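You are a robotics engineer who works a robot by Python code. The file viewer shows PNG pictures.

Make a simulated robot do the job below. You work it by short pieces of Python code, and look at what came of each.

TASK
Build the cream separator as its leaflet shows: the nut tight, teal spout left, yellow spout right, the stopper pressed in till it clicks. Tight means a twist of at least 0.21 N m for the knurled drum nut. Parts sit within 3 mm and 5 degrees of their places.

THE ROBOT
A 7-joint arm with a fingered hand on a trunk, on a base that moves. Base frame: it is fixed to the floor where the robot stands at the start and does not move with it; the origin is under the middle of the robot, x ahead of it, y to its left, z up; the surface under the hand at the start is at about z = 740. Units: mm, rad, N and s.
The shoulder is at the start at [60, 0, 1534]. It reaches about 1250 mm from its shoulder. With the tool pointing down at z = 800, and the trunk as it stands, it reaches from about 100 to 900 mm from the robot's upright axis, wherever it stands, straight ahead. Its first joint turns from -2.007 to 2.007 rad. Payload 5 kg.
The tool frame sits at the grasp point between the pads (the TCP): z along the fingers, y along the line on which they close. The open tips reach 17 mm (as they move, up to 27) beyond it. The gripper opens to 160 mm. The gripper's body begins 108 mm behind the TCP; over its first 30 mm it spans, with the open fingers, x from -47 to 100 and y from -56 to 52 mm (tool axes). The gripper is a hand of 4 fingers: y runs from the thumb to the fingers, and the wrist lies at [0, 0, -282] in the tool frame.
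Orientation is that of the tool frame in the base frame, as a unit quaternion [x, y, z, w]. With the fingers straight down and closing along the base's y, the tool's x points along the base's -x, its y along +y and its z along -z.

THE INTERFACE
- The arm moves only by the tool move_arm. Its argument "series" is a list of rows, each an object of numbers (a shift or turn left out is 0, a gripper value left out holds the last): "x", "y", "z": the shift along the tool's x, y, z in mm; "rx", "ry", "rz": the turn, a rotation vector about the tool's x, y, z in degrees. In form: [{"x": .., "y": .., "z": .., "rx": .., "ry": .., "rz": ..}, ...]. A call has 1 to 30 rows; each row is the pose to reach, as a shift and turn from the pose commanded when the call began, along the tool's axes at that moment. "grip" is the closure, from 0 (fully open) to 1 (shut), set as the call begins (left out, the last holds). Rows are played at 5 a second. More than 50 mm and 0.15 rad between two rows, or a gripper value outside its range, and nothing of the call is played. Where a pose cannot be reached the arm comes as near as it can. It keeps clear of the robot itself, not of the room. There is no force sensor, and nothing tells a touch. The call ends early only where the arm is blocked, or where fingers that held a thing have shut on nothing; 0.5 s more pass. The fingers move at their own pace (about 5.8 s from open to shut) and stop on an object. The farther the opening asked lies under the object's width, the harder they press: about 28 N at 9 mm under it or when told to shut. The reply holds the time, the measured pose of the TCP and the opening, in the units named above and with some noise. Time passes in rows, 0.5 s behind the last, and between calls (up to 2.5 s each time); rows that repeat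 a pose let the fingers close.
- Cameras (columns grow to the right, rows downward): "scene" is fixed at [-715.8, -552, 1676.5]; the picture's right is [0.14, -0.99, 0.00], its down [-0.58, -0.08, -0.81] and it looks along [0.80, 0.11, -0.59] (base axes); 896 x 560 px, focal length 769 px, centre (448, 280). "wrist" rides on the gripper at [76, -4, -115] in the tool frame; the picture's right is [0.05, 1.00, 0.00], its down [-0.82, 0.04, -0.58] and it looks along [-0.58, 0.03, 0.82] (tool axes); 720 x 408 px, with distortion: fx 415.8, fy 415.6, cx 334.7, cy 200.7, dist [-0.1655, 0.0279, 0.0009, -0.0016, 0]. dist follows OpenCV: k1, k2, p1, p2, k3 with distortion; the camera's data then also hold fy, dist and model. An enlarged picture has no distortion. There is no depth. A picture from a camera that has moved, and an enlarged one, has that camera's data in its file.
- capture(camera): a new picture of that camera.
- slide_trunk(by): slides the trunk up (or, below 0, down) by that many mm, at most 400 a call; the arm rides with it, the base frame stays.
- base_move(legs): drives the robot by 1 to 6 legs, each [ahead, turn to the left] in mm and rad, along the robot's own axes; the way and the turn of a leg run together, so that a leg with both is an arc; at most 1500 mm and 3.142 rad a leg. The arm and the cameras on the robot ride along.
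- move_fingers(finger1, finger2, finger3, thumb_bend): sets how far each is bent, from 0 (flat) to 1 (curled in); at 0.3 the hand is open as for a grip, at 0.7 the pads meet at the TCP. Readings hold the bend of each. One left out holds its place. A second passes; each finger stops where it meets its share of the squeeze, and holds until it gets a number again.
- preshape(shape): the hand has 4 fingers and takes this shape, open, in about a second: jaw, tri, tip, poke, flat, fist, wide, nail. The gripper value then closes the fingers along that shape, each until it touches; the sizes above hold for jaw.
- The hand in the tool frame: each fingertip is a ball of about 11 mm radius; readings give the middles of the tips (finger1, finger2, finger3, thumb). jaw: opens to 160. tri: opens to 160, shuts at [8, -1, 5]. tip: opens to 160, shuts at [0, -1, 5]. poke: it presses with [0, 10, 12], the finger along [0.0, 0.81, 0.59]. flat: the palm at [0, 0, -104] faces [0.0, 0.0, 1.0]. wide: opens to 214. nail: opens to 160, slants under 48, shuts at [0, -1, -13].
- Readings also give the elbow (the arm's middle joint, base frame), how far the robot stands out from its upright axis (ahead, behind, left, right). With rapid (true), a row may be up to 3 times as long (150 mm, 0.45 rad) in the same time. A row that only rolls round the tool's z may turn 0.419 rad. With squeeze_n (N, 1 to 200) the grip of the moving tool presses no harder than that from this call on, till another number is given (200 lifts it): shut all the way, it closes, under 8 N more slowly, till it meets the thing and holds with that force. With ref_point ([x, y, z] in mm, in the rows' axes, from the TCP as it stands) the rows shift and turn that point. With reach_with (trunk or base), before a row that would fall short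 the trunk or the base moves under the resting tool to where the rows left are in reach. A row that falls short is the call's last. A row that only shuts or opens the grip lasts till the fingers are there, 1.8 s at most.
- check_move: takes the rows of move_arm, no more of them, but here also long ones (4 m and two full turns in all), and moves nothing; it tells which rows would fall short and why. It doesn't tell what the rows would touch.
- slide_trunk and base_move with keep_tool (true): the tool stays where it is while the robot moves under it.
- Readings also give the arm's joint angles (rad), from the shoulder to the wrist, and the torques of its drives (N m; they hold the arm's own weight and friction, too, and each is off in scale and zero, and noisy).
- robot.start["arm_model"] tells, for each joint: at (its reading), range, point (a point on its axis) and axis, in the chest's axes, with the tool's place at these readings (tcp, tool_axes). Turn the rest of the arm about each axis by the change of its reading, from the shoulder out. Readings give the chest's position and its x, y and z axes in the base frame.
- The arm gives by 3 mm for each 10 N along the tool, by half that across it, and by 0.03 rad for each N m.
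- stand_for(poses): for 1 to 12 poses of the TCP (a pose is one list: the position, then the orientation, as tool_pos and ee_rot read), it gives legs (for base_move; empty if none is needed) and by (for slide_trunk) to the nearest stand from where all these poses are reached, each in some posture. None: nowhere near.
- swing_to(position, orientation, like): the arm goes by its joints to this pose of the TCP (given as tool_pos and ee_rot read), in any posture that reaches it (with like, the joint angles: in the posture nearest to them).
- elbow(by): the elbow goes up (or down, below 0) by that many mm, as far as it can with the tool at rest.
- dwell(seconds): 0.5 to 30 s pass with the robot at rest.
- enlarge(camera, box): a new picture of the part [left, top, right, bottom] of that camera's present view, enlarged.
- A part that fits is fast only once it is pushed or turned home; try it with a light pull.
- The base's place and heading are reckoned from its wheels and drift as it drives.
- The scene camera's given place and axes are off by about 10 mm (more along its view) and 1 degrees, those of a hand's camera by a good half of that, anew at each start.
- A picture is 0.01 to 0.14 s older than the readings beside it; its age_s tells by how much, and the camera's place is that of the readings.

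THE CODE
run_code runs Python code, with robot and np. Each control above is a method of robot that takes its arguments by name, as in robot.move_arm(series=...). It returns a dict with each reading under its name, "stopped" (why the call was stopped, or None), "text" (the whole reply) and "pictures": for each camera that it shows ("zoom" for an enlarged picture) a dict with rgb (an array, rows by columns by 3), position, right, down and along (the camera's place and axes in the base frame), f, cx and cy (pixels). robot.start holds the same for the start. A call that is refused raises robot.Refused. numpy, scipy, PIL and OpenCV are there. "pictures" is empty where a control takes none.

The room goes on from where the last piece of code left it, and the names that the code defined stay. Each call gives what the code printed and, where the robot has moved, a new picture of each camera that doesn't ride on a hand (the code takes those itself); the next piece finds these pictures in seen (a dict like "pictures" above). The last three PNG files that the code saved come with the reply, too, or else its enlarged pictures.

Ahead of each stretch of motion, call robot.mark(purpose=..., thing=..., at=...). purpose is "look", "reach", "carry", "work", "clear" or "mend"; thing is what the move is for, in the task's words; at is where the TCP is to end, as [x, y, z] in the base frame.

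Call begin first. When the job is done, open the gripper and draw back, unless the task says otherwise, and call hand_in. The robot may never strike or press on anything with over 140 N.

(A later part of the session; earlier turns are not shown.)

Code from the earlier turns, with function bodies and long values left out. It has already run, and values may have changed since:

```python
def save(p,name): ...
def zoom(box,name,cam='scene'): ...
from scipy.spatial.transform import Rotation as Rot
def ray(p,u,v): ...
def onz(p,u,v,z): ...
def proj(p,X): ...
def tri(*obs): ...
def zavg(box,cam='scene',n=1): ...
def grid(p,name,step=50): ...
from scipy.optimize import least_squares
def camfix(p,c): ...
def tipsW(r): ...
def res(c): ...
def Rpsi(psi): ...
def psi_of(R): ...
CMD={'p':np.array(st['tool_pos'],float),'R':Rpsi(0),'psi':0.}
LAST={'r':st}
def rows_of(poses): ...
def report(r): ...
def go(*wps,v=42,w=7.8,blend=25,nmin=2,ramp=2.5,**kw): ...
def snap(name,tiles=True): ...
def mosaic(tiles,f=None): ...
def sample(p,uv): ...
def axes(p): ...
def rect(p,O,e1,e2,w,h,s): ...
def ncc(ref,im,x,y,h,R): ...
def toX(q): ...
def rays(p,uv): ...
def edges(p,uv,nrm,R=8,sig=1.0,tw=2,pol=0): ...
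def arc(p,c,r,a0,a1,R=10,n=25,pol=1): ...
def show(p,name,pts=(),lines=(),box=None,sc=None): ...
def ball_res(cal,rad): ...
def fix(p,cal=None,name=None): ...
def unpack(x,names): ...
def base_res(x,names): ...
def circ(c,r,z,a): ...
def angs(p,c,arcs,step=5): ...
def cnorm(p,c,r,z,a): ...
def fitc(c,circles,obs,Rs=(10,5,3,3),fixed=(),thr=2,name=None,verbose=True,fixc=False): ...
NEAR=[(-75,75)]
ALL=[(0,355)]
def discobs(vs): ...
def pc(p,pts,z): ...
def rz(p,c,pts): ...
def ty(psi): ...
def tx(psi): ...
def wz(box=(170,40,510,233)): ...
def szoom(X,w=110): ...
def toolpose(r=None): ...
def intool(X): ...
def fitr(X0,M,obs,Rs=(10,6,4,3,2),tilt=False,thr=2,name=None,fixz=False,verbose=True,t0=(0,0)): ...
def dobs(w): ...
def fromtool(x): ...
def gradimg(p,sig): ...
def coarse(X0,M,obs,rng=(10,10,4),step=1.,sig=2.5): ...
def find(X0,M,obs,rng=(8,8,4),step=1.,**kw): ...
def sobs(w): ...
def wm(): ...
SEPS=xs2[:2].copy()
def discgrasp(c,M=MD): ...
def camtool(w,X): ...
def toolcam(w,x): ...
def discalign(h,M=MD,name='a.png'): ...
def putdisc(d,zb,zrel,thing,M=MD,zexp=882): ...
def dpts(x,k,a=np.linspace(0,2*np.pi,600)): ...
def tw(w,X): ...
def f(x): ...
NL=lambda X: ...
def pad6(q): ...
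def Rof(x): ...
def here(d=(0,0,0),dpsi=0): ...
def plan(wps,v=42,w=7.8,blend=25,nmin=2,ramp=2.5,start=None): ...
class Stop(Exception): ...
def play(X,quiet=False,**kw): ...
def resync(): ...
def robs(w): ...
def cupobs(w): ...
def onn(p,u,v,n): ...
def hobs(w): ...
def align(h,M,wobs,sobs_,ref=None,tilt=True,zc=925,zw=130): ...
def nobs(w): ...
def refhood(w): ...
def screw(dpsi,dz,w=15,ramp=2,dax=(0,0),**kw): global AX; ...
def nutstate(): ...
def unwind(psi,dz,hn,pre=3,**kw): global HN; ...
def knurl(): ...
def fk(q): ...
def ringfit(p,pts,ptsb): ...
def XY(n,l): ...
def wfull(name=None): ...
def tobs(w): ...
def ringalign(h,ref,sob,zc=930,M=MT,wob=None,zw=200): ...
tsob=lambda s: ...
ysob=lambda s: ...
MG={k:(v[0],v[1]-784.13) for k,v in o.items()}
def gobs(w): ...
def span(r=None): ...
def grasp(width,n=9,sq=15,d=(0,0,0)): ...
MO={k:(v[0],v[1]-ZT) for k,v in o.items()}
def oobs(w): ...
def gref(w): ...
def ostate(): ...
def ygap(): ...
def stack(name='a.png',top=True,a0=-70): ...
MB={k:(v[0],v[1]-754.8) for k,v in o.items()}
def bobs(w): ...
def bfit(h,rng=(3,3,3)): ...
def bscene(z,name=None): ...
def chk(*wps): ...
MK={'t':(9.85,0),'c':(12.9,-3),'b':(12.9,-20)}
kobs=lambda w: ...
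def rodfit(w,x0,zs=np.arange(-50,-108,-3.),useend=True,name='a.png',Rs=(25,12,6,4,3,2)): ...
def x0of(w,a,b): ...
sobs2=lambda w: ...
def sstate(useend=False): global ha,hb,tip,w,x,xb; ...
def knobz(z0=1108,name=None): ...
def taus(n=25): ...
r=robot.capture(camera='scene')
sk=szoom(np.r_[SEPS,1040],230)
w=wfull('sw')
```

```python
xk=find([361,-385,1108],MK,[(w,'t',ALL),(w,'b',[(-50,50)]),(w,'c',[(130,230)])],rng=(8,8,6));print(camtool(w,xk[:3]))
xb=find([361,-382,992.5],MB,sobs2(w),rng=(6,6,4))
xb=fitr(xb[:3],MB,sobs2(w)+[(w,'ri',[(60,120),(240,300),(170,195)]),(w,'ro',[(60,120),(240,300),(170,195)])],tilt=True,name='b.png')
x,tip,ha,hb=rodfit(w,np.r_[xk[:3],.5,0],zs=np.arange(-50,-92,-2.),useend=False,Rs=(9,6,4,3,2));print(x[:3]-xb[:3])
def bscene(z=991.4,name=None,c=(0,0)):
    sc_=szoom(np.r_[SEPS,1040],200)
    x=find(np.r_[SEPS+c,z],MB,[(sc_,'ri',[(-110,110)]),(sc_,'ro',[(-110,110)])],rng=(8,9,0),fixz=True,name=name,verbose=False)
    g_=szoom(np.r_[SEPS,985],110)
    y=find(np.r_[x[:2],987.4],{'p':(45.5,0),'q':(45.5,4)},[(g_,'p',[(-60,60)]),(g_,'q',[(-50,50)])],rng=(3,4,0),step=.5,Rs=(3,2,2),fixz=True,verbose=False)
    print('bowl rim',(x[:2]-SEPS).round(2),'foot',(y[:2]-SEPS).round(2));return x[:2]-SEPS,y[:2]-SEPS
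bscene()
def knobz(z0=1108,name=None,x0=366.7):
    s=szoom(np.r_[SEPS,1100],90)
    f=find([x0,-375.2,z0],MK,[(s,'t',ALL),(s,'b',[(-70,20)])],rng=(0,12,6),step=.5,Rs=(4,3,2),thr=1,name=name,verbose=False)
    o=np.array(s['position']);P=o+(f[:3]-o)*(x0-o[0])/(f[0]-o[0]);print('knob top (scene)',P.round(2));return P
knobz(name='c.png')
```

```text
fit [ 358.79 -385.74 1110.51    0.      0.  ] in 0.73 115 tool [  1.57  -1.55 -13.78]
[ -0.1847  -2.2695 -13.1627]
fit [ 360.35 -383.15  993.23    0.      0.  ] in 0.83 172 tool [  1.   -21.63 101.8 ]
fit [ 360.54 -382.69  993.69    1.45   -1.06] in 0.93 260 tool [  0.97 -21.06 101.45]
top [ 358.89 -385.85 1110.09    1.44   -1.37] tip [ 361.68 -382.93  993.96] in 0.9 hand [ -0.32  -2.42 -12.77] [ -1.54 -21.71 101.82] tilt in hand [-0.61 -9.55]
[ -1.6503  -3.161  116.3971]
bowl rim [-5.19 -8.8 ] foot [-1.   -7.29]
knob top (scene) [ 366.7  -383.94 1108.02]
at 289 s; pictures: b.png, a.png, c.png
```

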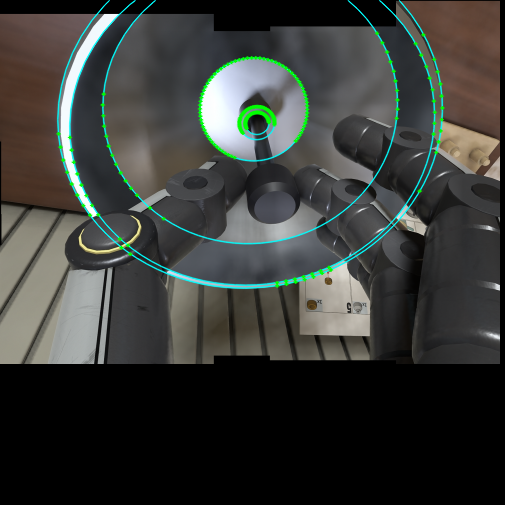

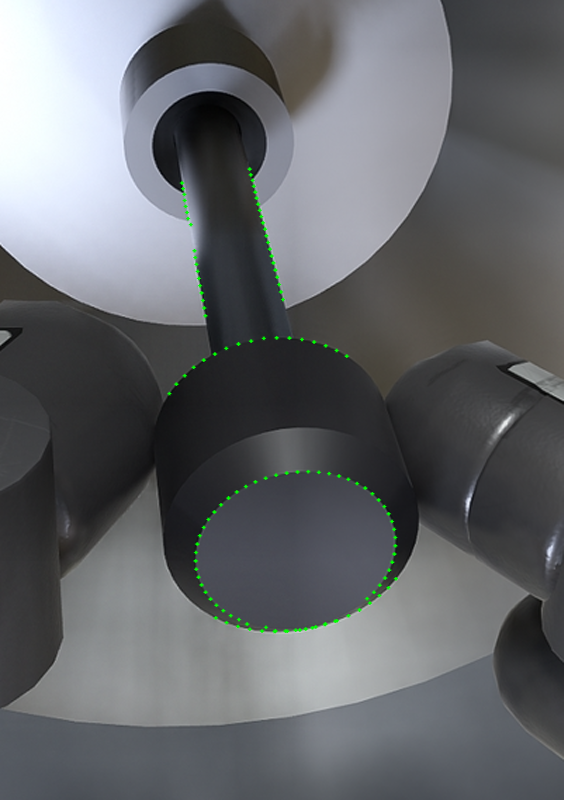

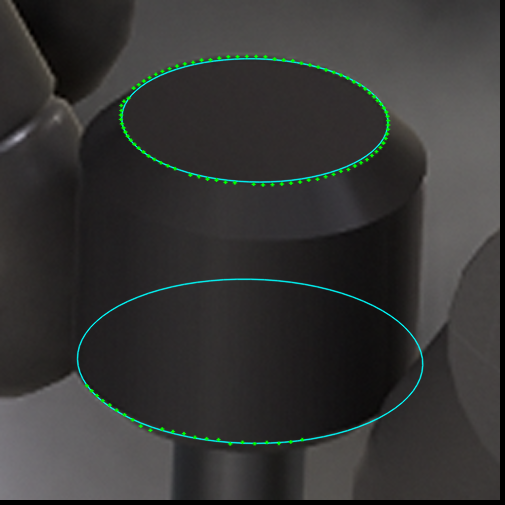

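```python
p0=CMD['p']+[1.6,5.0,0]
robot.mark(purpose='mend',thing='stopper and milk bowl',at=(p0+[0,0,3.5]).round(1).tolist())
go((*(p0+[0,0,.5]),-20,-6,0),(*(p0+[0,0,3.5]),-20,-6,0),v=1.5,w=1.5,blend=1)
def sst():
    global w,x,tip,ha,hb,xb,xk
    w=wfull('sw')
    xk=find(toolcam(w,ha),MK,[(w,'t',ALL),(w,'b',[(-50,50)]),(w,'c',[(130,230)])],rng=(9,11,7),verbose=False)
    xb=find([361,-378,993],MB,sobs2(w),rng=(6,9,5),verbose=False)
    xb=fitr(xb[:3],MB,sobs2(w)+[(w,'ri',[(60,120),(240,300),(170,195)]),(w,'ro',[(60,120),(240,300),(170,195)])],tilt=True,Rs=(20,10,6,4,3,2))
    u=xk[:2]-xb[:2]
    x,tip,ha,hb=rodfit(w,np.r_[xk[:3],-u[1]/2,u[0]/2],zs=np.arange(-50,-92,-2.),useend=False,Rs=(7,5,4,3,2),name=None);print('knob over floor',(x[:3]-xb[:3]).round(2))
    show(w,'b.png',sc=.5)
    sk=szoom(np.r_[SEPS,1040],230);show(sk,'a.png',lines=[proj(sk,np.array([[367.1,-375.0,z] for z in (900,1140)]))])
    s,o=stack('c.png',top=False);bscene();knobz()
sst()
```

```text
t 291.0 pos [361.2, -377.9, 1099.8] err [ 0.5 -1.3  1.2] roterr [ 0.23 -0.27  0.16] open 37.9 stopped None
  tips [[30.1, 34.0, 6.2], [-0.1, 29.2, 11.4], [-30.4, 33.1, 6.6], [-0.3, -9.6, 0.4]] bend [0.58, 0.6, 0.59, 0.69] 
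  q [1.194, 0.52, 0.283, 2.234, -0.105, 0.468, -2.072] tau [1.18, -34.61, 3.35, -9.39, 0.19, 0.34, -0.4] chest [0.7, -0.0, 1368.8]
fit [ 364.21 -385.56  999.61   -0.06    2.29] in 0.8 84 tool [ -5.12 -17.17  98.92]
top [ 350.91 -384.98 1112.53   -1.04   -7.42] tip [ 365.92 -387.09  997.32] in 0.73 hand [  7.06  -9.52 -13.96] [ -7.47 -18.98 100.94] tilt in hand [-7.2  -4.71]
knob over floor [-13.3    0.58 112.93]
blue/teal [-0.22 -2.01] 2.03
yellow bottom [-0.68 -4.  ] 4.06
green [-1.51 -5.06] 5.28
bowl rim [-9.05 -6.75] foot [-5.54 -5.66]
knob top (scene) [ 366.7  -385.18 1113.72]
at 291 s; pictures: scene, b.png, a.png, c.png
```

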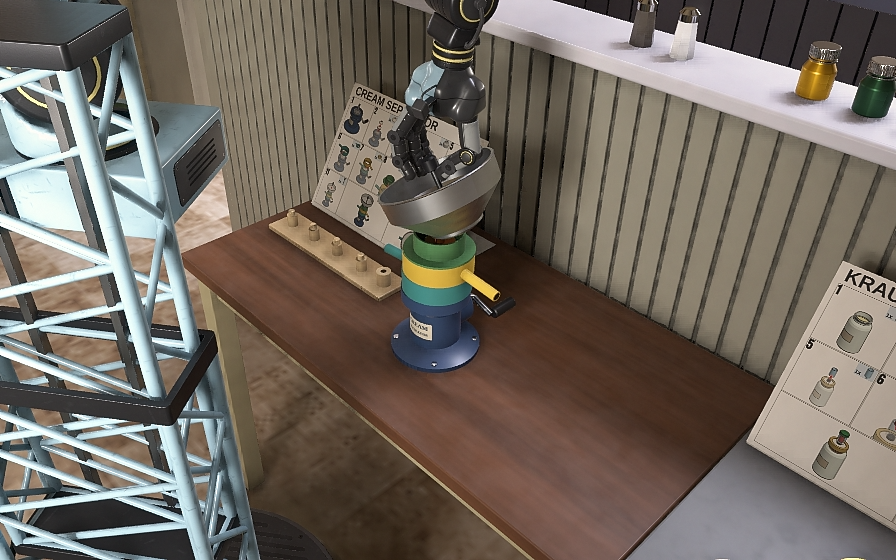

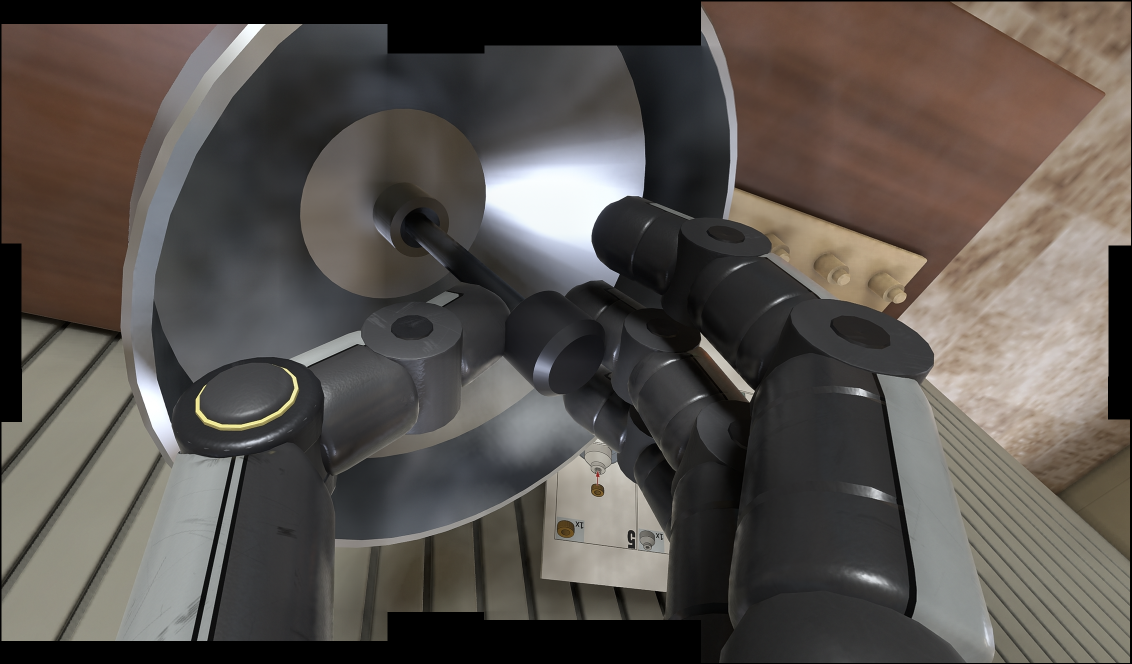

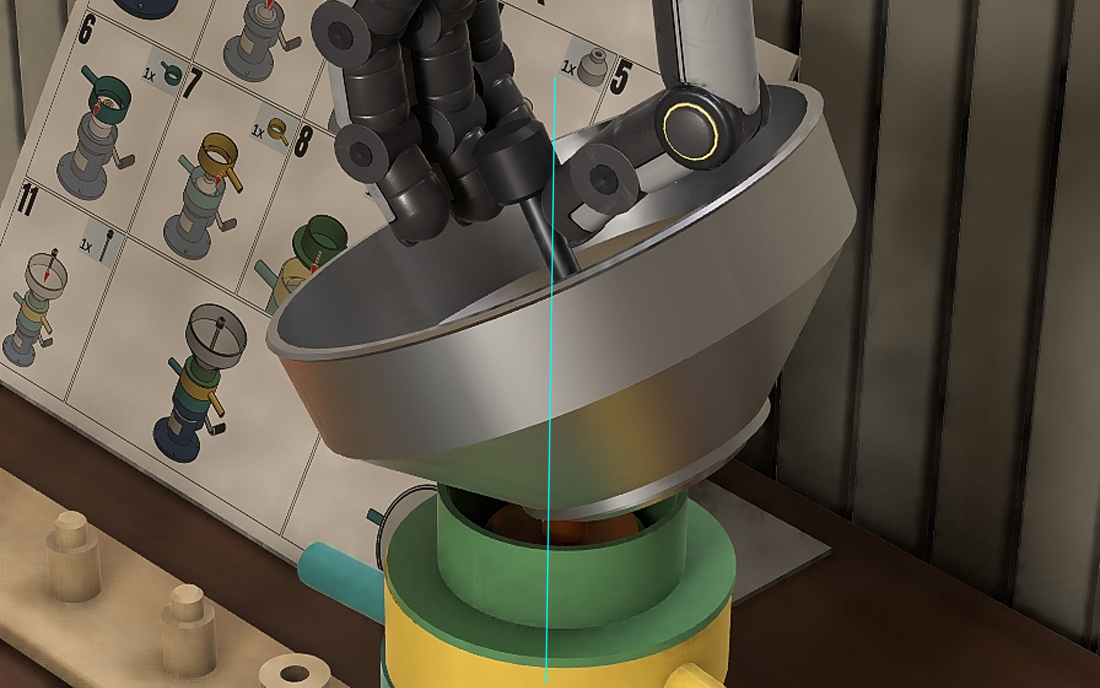

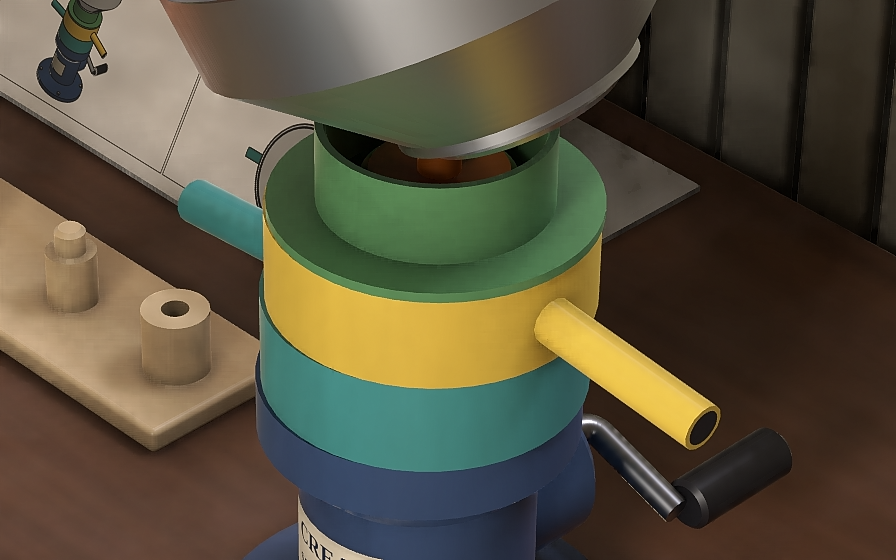

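```python
print(robot.check_move(series=[{'z':0}])['text'])
w=wfull('sw');show(w,'b.png',sc=.5)
sk=szoom(np.r_[SEPS,1040],230);show(sk,'a.png',lines=[proj(sk,np.array([[367.1,-375.0,z] for z in (900,1140)]))])
s2=szoom(np.r_[SEPS,1100],90);show(s2,'c.png')
```

```text
every row is in reach
fingertips at the last pose, as now bent (base frame): [[345.0, -335.0, 1098.0], [372.0, -349.0, 1093.0], [401.0, -356.0, 1098.0], [359.0, -386.0, 1100.0]]
at 291 s; pictures: scene, b.png, a.png, c.png
```

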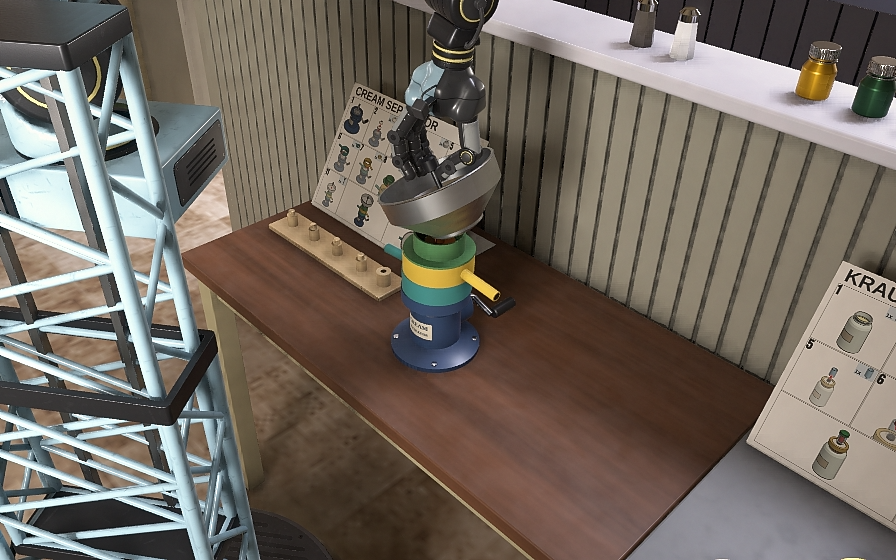

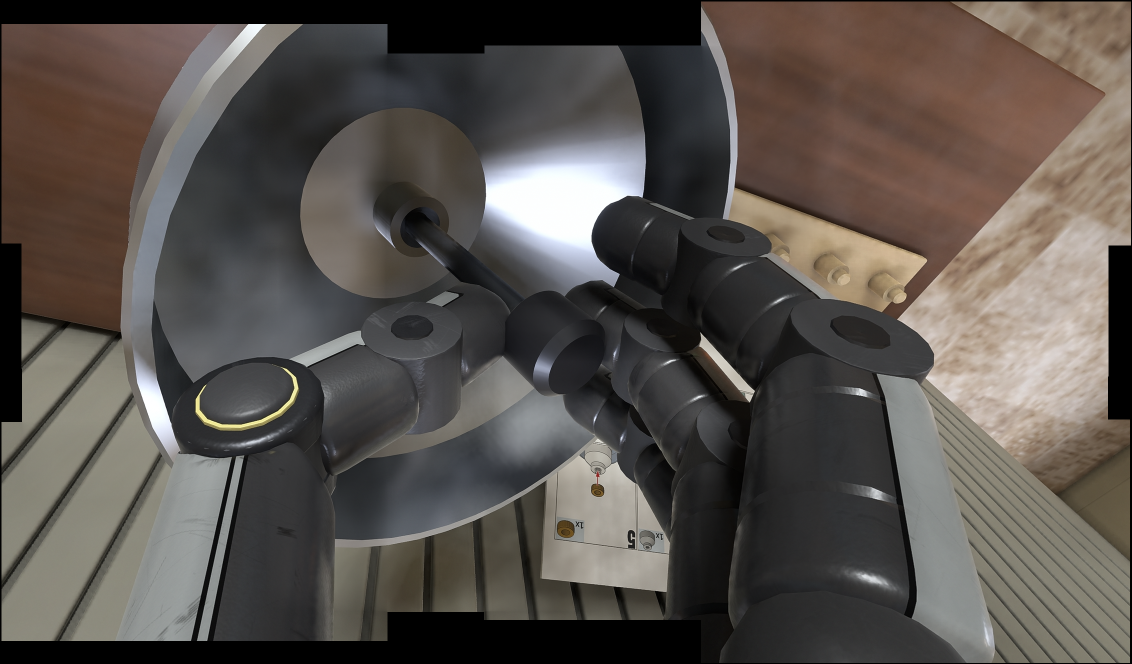

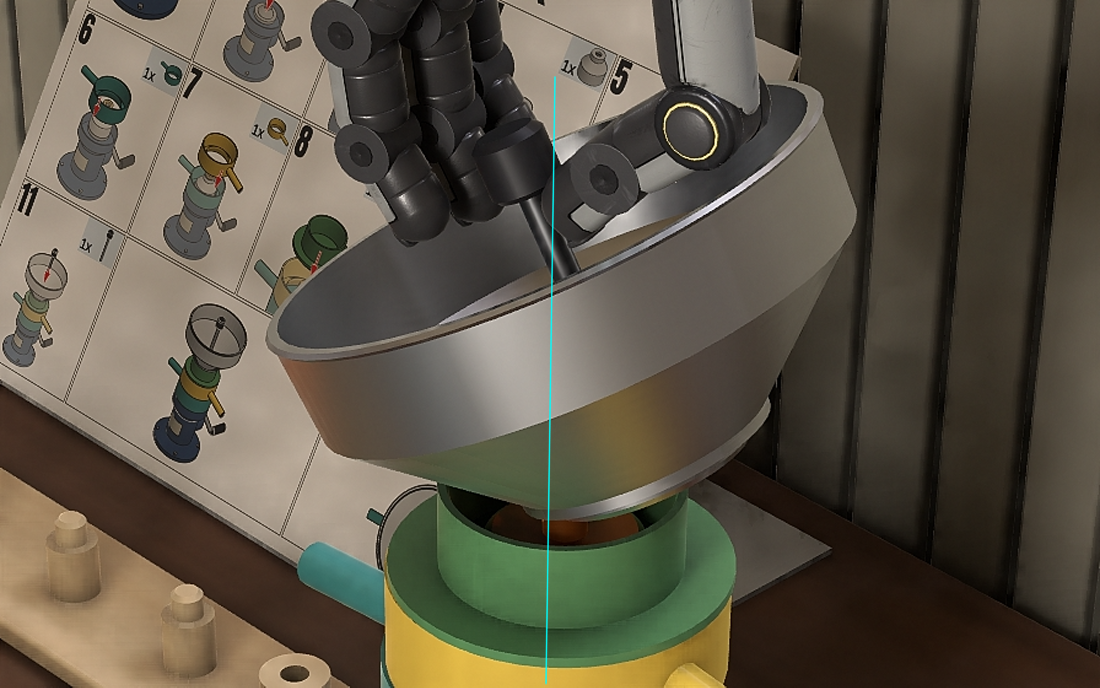

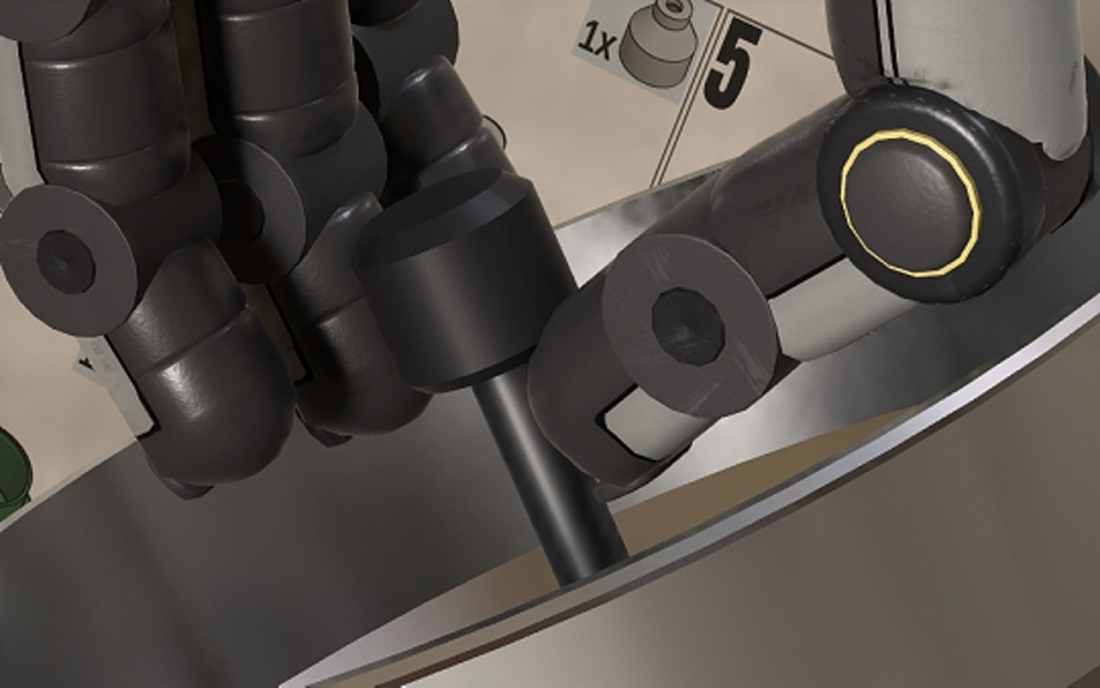

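```python
RX=lambda x:Rot.from_rotvec([np.radians(x[3]),np.radians(x[4]),0])
A_=np.linspace(0,2*np.pi,1500)
def cpts(x,rz_,a=A_): return x[:3]+RX(x).apply(circ((0,0),rz_[0],rz_[1],a))
cl={'f':[(300,215),(400,108),(486,190),(380,298)],'bt':[(391,230),(449,224),(420,198)],'ri':[(350,538),(729,150)],'k':[(645,170)]}
def f(x):
    o=[np.linalg.norm(proj(w,cpts(x,MB[k]))[None]-2*np.array(v)[:,None],axis=2).min(1) for k,v in cl.items()]
    return np.concatenate(o+[.3*(proj(w,x[:3]+RX(x).apply([0,0,116.2]))[0]-[1154,720])])
s=least_squares(f,[350,-415,1008,-22,8],diff_step=1e-4);print(s.x,s.fun.round(1))
MBS=dict(MB,t=(9.85,116.2),c=(12.9,113.2),b=(12.9,96.2))
xb=fitr(s.x[:3],MB,[(w,'f',[(-120,100)]),(w,'bt',[(-110,110)]),(w,'bi',[(-100,100)]),(w,'ri',ALL),(w,'k',ALL)],tilt=True,t0=s.x[3:],Rs=(6,4,3,2),thr=4)
show(w,'b.png',lines=[proj(w,cpts(xb,v,A_[::15])) for v in MBS.values()],sc=.5)
xs=xb+[5.3,1.2,-1.3,0,0]
show(sk,'a.png',lines=[proj(sk,cpts(xs,v,A_[::15])) for v in list(MBS.values())+[(45.5,-4),(38.5,-12.1)]])
ax=RX(xb).apply([0,0,1]);a,b=camtool(w,xb[:3]+116.2*ax),camtool(w,xb[:3]);print(a,b,np.degrees(np.arctan2((b-a)[:2],(b-a)[2])))
for v in [(45.5,-4),(38.5,-12.1)]:
    P=cpts(xs,v);i=P[:,2].argmin();print(P[i]-np.r_[SEPS,987.4])
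for t_ in LAST['r']['fingertips']:
    q=RX(xb).inv().apply(toolcam(w,np.array(t_))-xb[:3]);print(np.hypot(*q[:2]).round(1),q[2].round(1))
```

```text
[ 350.8592 -410.1515 1011.8852  -26.2436    8.6674] [ 2.   0.4  0.2  0.6  1.1  0.1  2.3  0.7  0.3  0.9 -0.7  1.5]
fit [ 350.49 -410.06 1012.61  -26.25    8.77] in 0.97 239 tool [ -0.58 -43.27  82.93]
[  0.1846  20.7488 -13.7412] [ -0.8204 -44.1048  82.6795] [ -0.5972 -33.9252]
[ 0.8133  2.6146 -0.7595]
[-2.3382 -6.8349 -4.6819]
37.3 107.3
21.0 100.1
37.4 106.0
17.3 87.5
at 291 s; pictures: b.png, a.png
```

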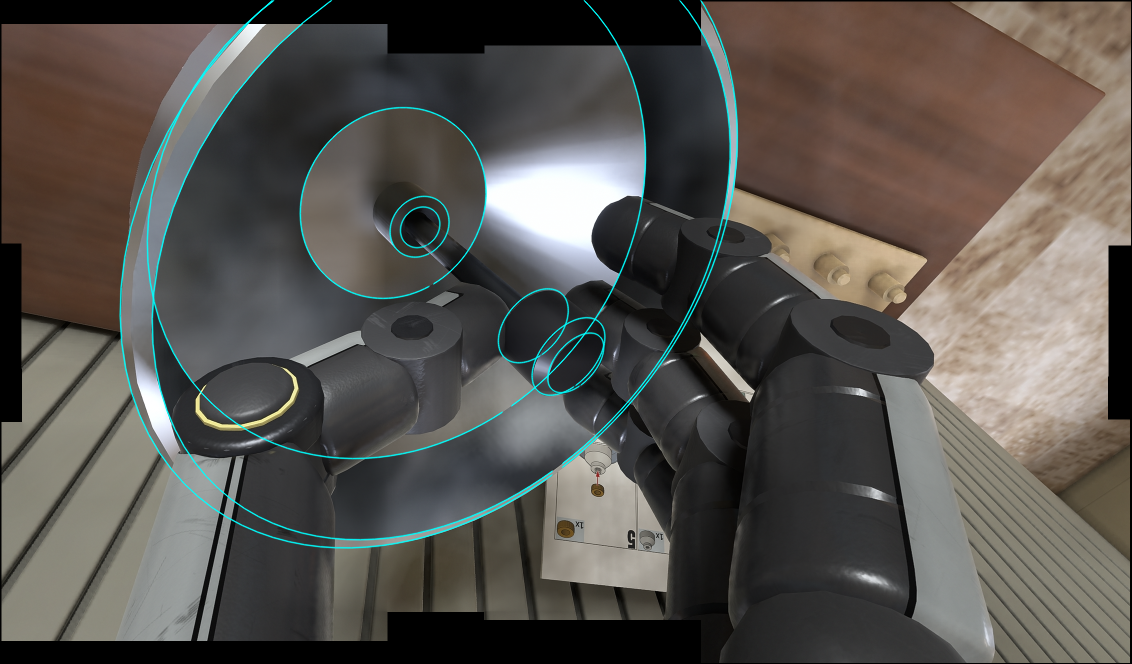

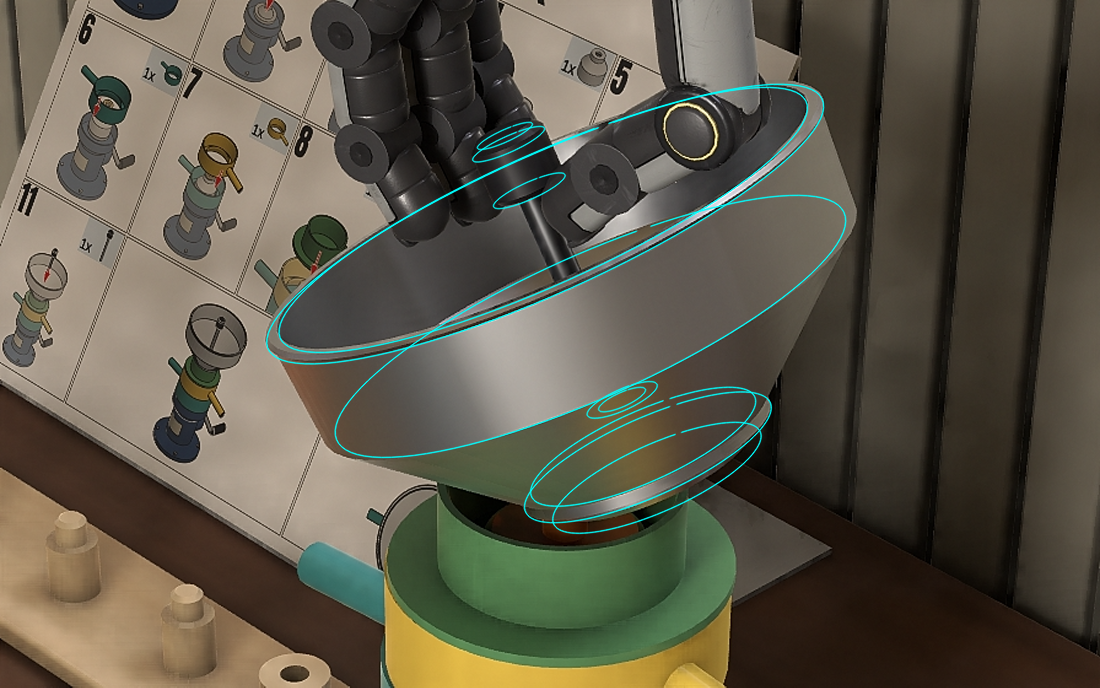

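```python
HF=b.copy()   # bowl floor in hand
def bpose(F,tilt,ty_=0,psi=-20): 
    q=pad6((0,0,0,psi,tilt,ty_));q[:3]=np.array(F)-Rof(q).apply(HF);return q
F0=CMD['p']+CMD['R'].apply(HF);print(F0, xb[:3])
FG=np.array([360.3,-381.0,1013.])
chk(bpose(FG,-25),bpose(FG,-34),bpose(FG-[0,0,22],-42))
F1=F0+(FG-F0)*.7;F1[2]=1017
us=(1-np.cos(np.linspace(0,np.pi,13)[1:]))/2
X=np.array([bpose(F0+(F1-F0)*[u,u,min(1,u*5)],-6-19*u) for u in us])
robot.mark(purpose='mend',thing='milk bowl',at=bpose(FG-[0,0,22],-34)[:3].round(1).tolist())
play(X)
def bh(a,b):
    global w,xb,HF,HK
    w=wfull('sw');A,B=toolcam(w,a),toolcam(w,b);best=None
    ob=[(w,'f',[(-120,100)]),(w,'bt',[(-110,110)]),(w,'bi',[(-100,100)]),(w,'ri',ALL),(w,'k',ALL)]
    u=(A-B)/np.linalg.norm(A-B);c=np.cross([0,0,1],u);rv=np.degrees(c/np.linalg.norm(c)*np.arccos(u[2]))
    xb=fitr(B,MB,ob,tilt=True,t0=rv[:2],Rs=(50,40,25,15,8,4,3,2),thr=4)
    show(w,'b.png',lines=[proj(w,cpts(xb,v,A_[::15])) for v in MBS.values()],sc=.5)
    ax=RX(xb).apply([0,0,1]);HK,HF=camtool(w,xb[:3]+116.2*ax),camtool(w,xb[:3]);print('in hand',HK.round(1),HF.round(1),np.degrees(np.arctan2((HF-HK)[:2],(HF-HK)[2])).round(2))
    sk=szoom(np.r_[SEPS,1040],230);show(sk,'a.png',lines=[proj(sk,np.array([[367.1,-375.0,z] for z in (900,1140)]))])
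HK=a.copy();bh(HK,HF)
```

```text
[ 349.384  -410.0264 1011.7989] [ 350.492  -410.061  1012.6146]
every row is in reach
fingertips at the last pose, as now bent (base frame): [[334.0, -365.0, 1102.0], [363.0, -376.0, 1095.0], [391.0, -386.0, 1102.0], [350.0, -409.0, 1078.0]]
t 293.9 pos [358.2, -385.5, 1112.7] err [ 0.2 -0.8  2.1] roterr [-0.09 -0.32  0.23] open 37.8 stopped None
  tips [[30.1, 34.0, 6.2], [-0.1, 29.2, 11.4], [-30.4, 33.1, 6.6], [-0.3, -9.6, 0.4]] bend [0.58, 0.6, 0.59, 0.69] 
  q [1.475, 0.646, 0.466, 2.084, 0.082, 0.757, -2.346] tau [1.34, -37.9, 6.81, -8.12, 0.72, 1.06, -0.39] chest [0.4, -0.1, 1368.8]
fit [ 356.33 -392.25 1020.28   -9.9     2.62] in 0.89 232 tool [  0.02 -45.42  80.79]
in hand [  1.2  21.6 -14.2] [ -0.3 -45.5  80.7] [ -0.88 -35.29]
at 294 s; pictures: scene, b.png, a.png
```

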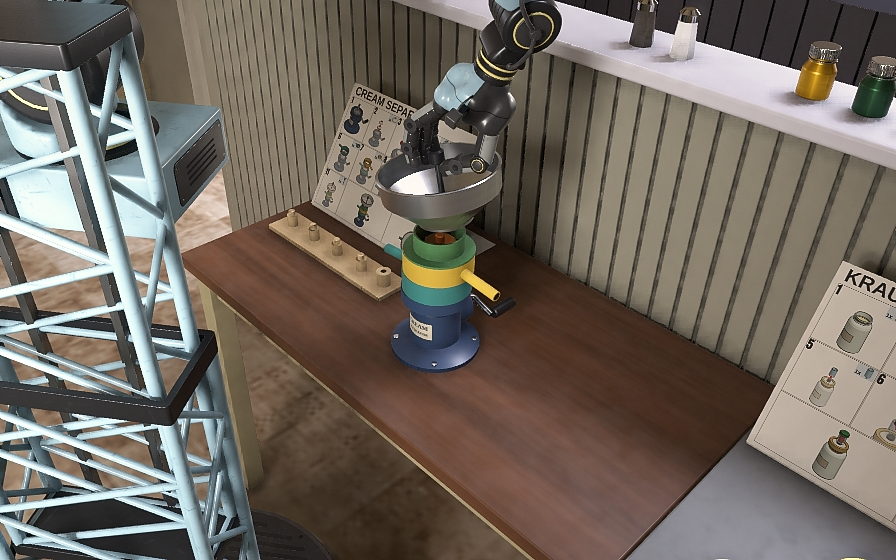

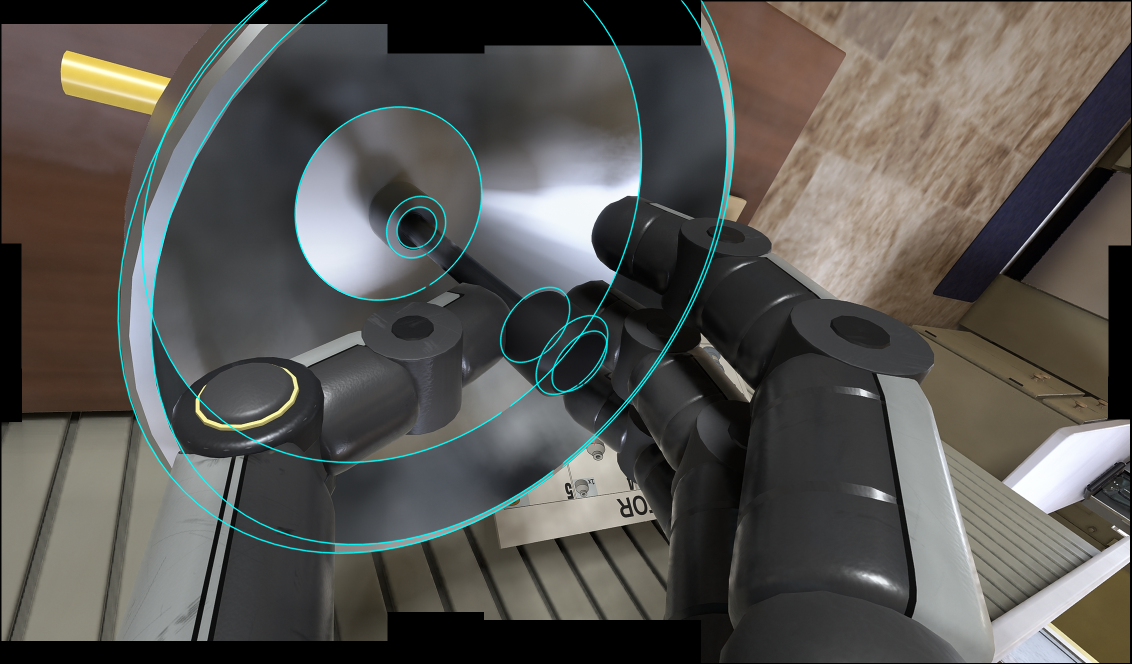

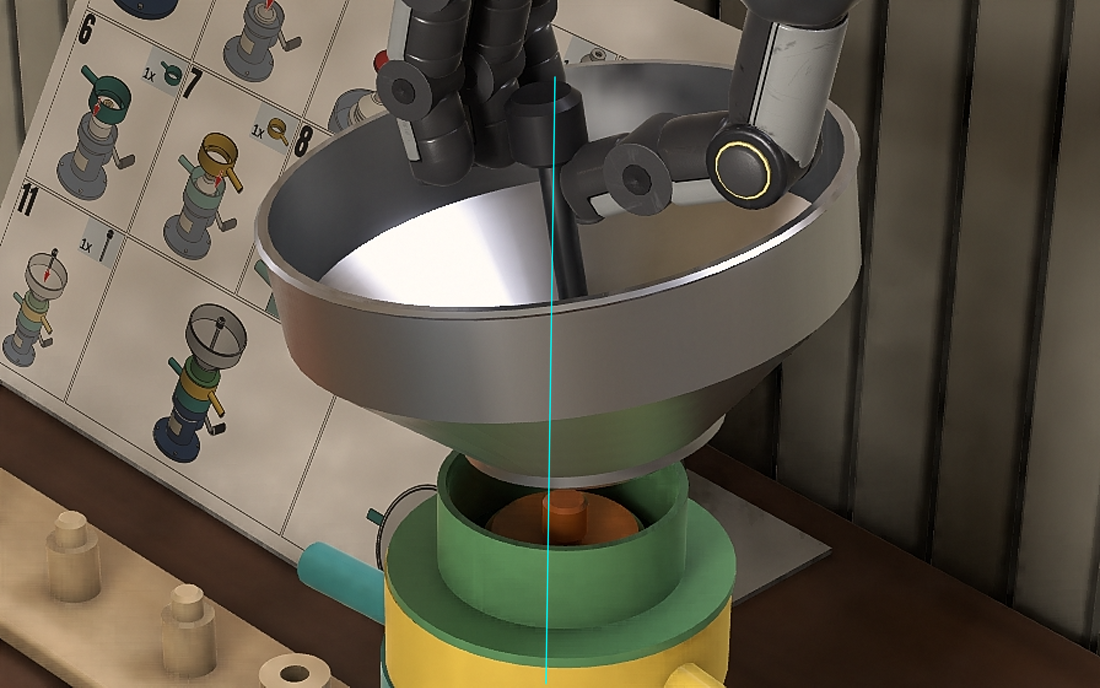

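```python
def stack(name='a.png',top=True,a0=-70):
    s=fix(zavg([362,205,522,325],n=4));save(s,name);out={}
    M={'o':(61.35,0)};kw=dict(rng=(4,7,0),step=.5,Rs=(3,2,2),fixz=True,verbose=False)
    for n,z,arc_ in(('blue/teal',876.4,[(a0,70)]),('yellow bottom',914.0,[(a0,35),(65,85)])):
        out[n]=find(np.r_[SEPS,z],M,[(s,'o',arc_)],**kw)[:2]-SEPS
    out['green']=find(np.r_[SEPS,987.4],MG,([(s,'t',[(-100,100)]),(s,'ti',[(-100,100)])] if top else [])+[(s,'ft',[(a0,80)]),(s,'fb',[(a0,70)])],**kw)[:2]-SEPS
    if top: out['float']=find(np.r_[SEPS,955.75],MO,[(s,'kt',[(-110,110)]),(s,'kc',NEAR),(s,'dt',[(105,150),(210,255)])],thr=.7,name='c.png',**kw)[:2]-SEPS
    for k,v_ in out.items(): print(k,v_.round(2),np.linalg.norm(v_).round(2))
    return s,out
s,OUT1=stack('d.png',top=True);print(MO)
def level(psi=-20):
    u=(HF-HK)/np.linalg.norm(HF-HK)
    return least_squares(lambda t:Rof(pad6((0,0,0,psi,*t))).apply(u)[:2],CMD['tilt']).x
tt=level()+[-.7,0];print(tt)
F0=CMD['p']+CMD['R'].apply(HF);print(F0,xb[:3])
F1=np.array([360.0,-380.0,1007.]);t0=CMD['tilt'].copy()
us=(1-np.cos(np.linspace(0,np.pi,9)[1:]))/2
play(np.array([bpose(F0+(F1-F0)*[u,u,u*u],*(t0+(tt-t0)*u)) for u in us]))
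bh(HK,HF);bscene(xb[2]-1.3,c=(-1,-5))
```

```text
blue/teal [-0.23 -2.02] 2.03
yellow bottom [-0.68 -3.99] 4.05
green [-1.53 -5.07] 5.29
float [-0.16 -5.93] 5.93
{'kt': (np.float64(6.445090375113929), np.float64(24.15281747191068)), 'kc': (np.float64(7.860784325179475), np.float64(22.531492632661752)), 'kb': (np.float64(7.879985491944312), np.float64(11.206118779906888)), 'dt': (np.float64(25.70571543702765), np.float64(11.1233870045794)), 'dc': (np.float64(28.67700000885429), np.float64(8.241410277021828)), 'db': (np.float64(28.51921752437356), np.float64(3.1052058920103036))}
[-35.9877   0.7653]
[ 355.8045 -391.5352 1018.2367] [ 356.3284 -392.2454 1020.2835]
t 296.2 pos [358.5, -389.9, 1101.7] err [1.3 0.3 2.7] roterr [0.21 0.05 0.16] open 37.7 stopped None
  tips [[30.1, 34.0, 6.2], [-0.1, 29.2, 11.4], [-30.4, 33.1, 6.6], [-0.3, -9.6, 0.4]] bend [0.58, 0.6, 0.59, 0.69] 
  q [1.541, 0.771, 0.492, 1.976, 0.126, 0.925, -2.417] tau [0.75, -41.16, 7.69, -7.41, 0.76, 1.62, -0.22] chest [0.8, 0.1, 1368.8]
fit [ 359.73 -380.72 1010.61    0.34    0.24] in 0.94 249 tool [  0.59 -46.46  78.89]
in hand [  0.1  21.3 -14. ] [ -0.9 -46.7  80.2] [ -0.6  -35.85]
bowl rim [-1.02 -5.02] foot [ 0.5  -5.14]
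at 296 s; pictures: scene, c.png, b.png, a.png
```

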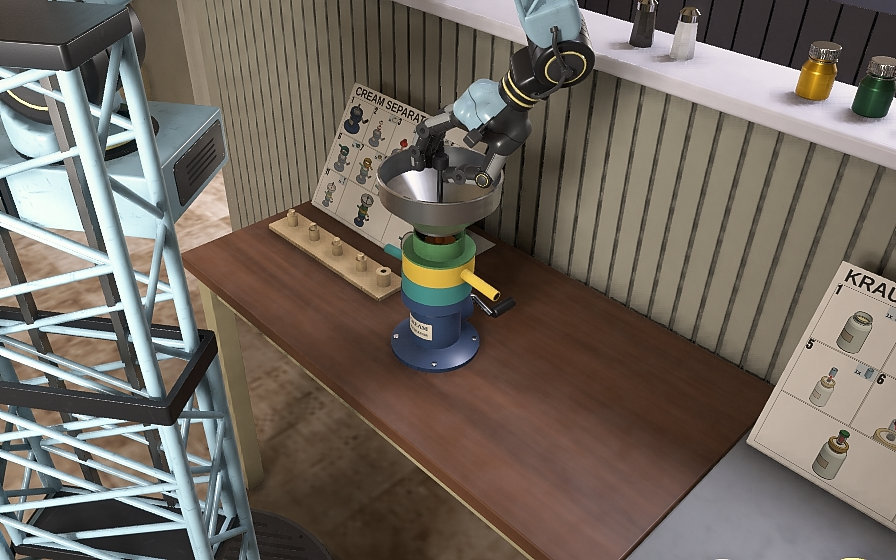

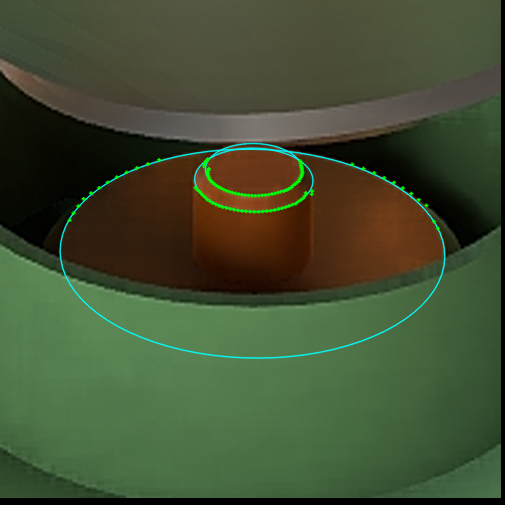

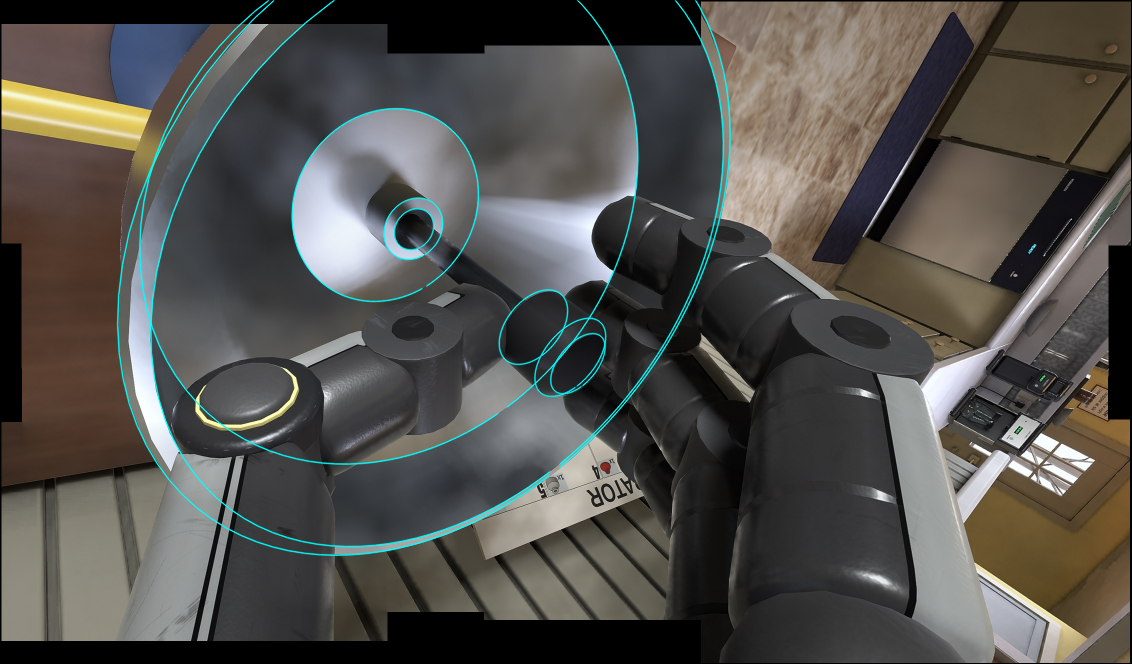

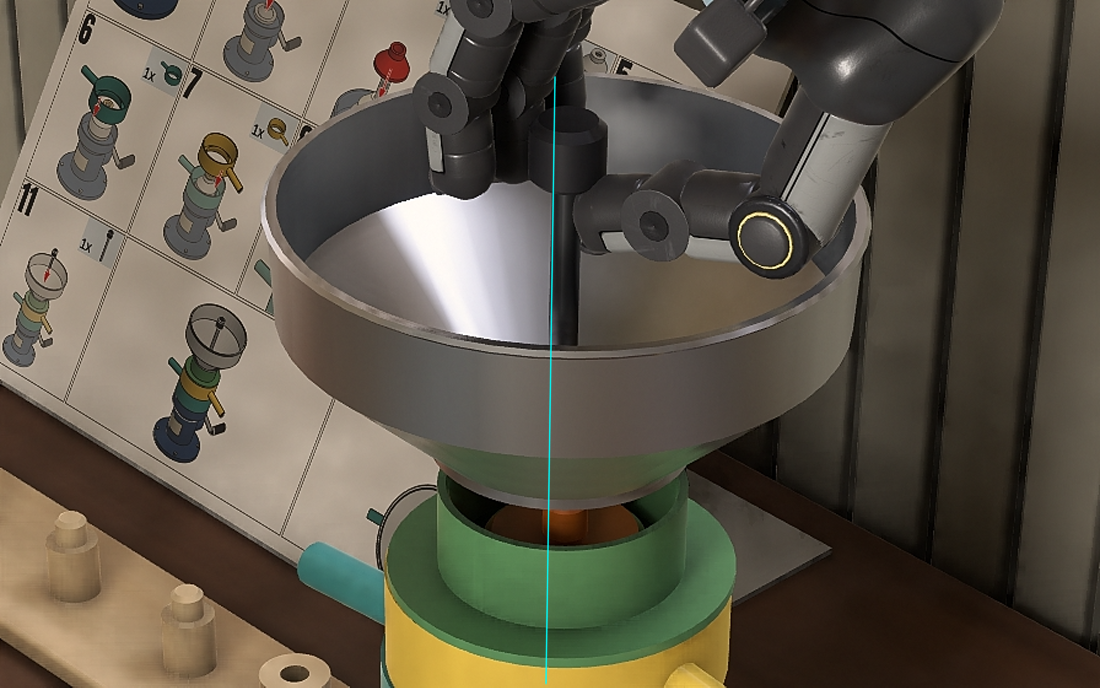

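```python
go(here((-.2,.3,-15)),v=3)
bh(HK,HF);rim,foot=bscene(xb[2]-1.3,c=(-1,-5));s,o=stack('c.png',top=False)
if abs(HF[1]+46.7)<1.5 and abs(HF[2]-80.2)<1.5:
    go(here((.5,5,0)),v=1.2)
    bh(HK,HF);bscene(xb[2]-1.3,c=(-1,-1));s,o=stack('c.png',top=False)
```

```text
t 298.0 pos [358.3, -390.8, 1085.7] err [ 1.3 -0.9  1.7] roterr [0.21 0.05 0.16] open 37.7 stopped None
  tips [[30.1, 34.0, 6.2], [-0.1, 29.2, 11.4], [-30.4, 33.1, 6.6], [-0.3, -9.6, 0.4]] bend [0.58, 0.6, 0.59, 0.69] 
  q [1.534, 0.798, 0.485, 1.972, 0.119, 0.901, -2.421] tau [1.18, -41.83, 7.22, -7.24, 0.91, 1.62, -0.41] chest [0.9, -0.2, 1368.8]
fit [ 360.38 -380.36  992.99    0.24    0.14] in 0.95 249 tool [  0.19 -46.22  81.06]
in hand [  0.2  21.4 -14. ] [ -1.1 -46.7  80.2] [ -0.76 -35.88]
bowl rim [ 2.06 -4.83] foot [ 1.29 -4.27]
blue/teal [-0.22 -2.02] 2.03
yellow bottom [-0.67 -3.99] 4.05
green [-1.5  -5.06] 5.28
t 299.3 pos [357.7, -386.4, 1086.3] err [ 0.2 -1.5  2.3] roterr [0.21 0.05 0.16] open 37.6 stopped None
  tips [[30.1, 34.0, 6.2], [-0.1, 29.2, 11.4], [-30.4, 33.1, 6.6], [-0.4, -8.0, -1.4]] bend [0.58, 0.6, 0.59, 0.69] 
  q [1.536, 0.794, 0.487, 1.983, 0.12, 0.894, -2.421] tau [0.84, -41.1, 7.99, -7.46, 0.97, 1.73, -0.32] chest [0.8, -0.0, 1368.8]
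fit [ 360.33 -378.37  993.53   -0.52    0.19] in 0.97 240 tool [ -1.14 -47.93  79.87]
in hand [  0.2  21.7 -14. ] [ -1.4 -47.5  79.3] [ -0.99 -36.57]
bowl rim [1.69 0.13] foot [ 1.62 -0.72]
blue/teal [-0.22 -2.02] 2.03
yellow bottom [-0.67 -3.99] 4.05
green [-1.44 -3.75] 4.02
at 299 s; pictures: scene, b.png, a.png, c.png
```

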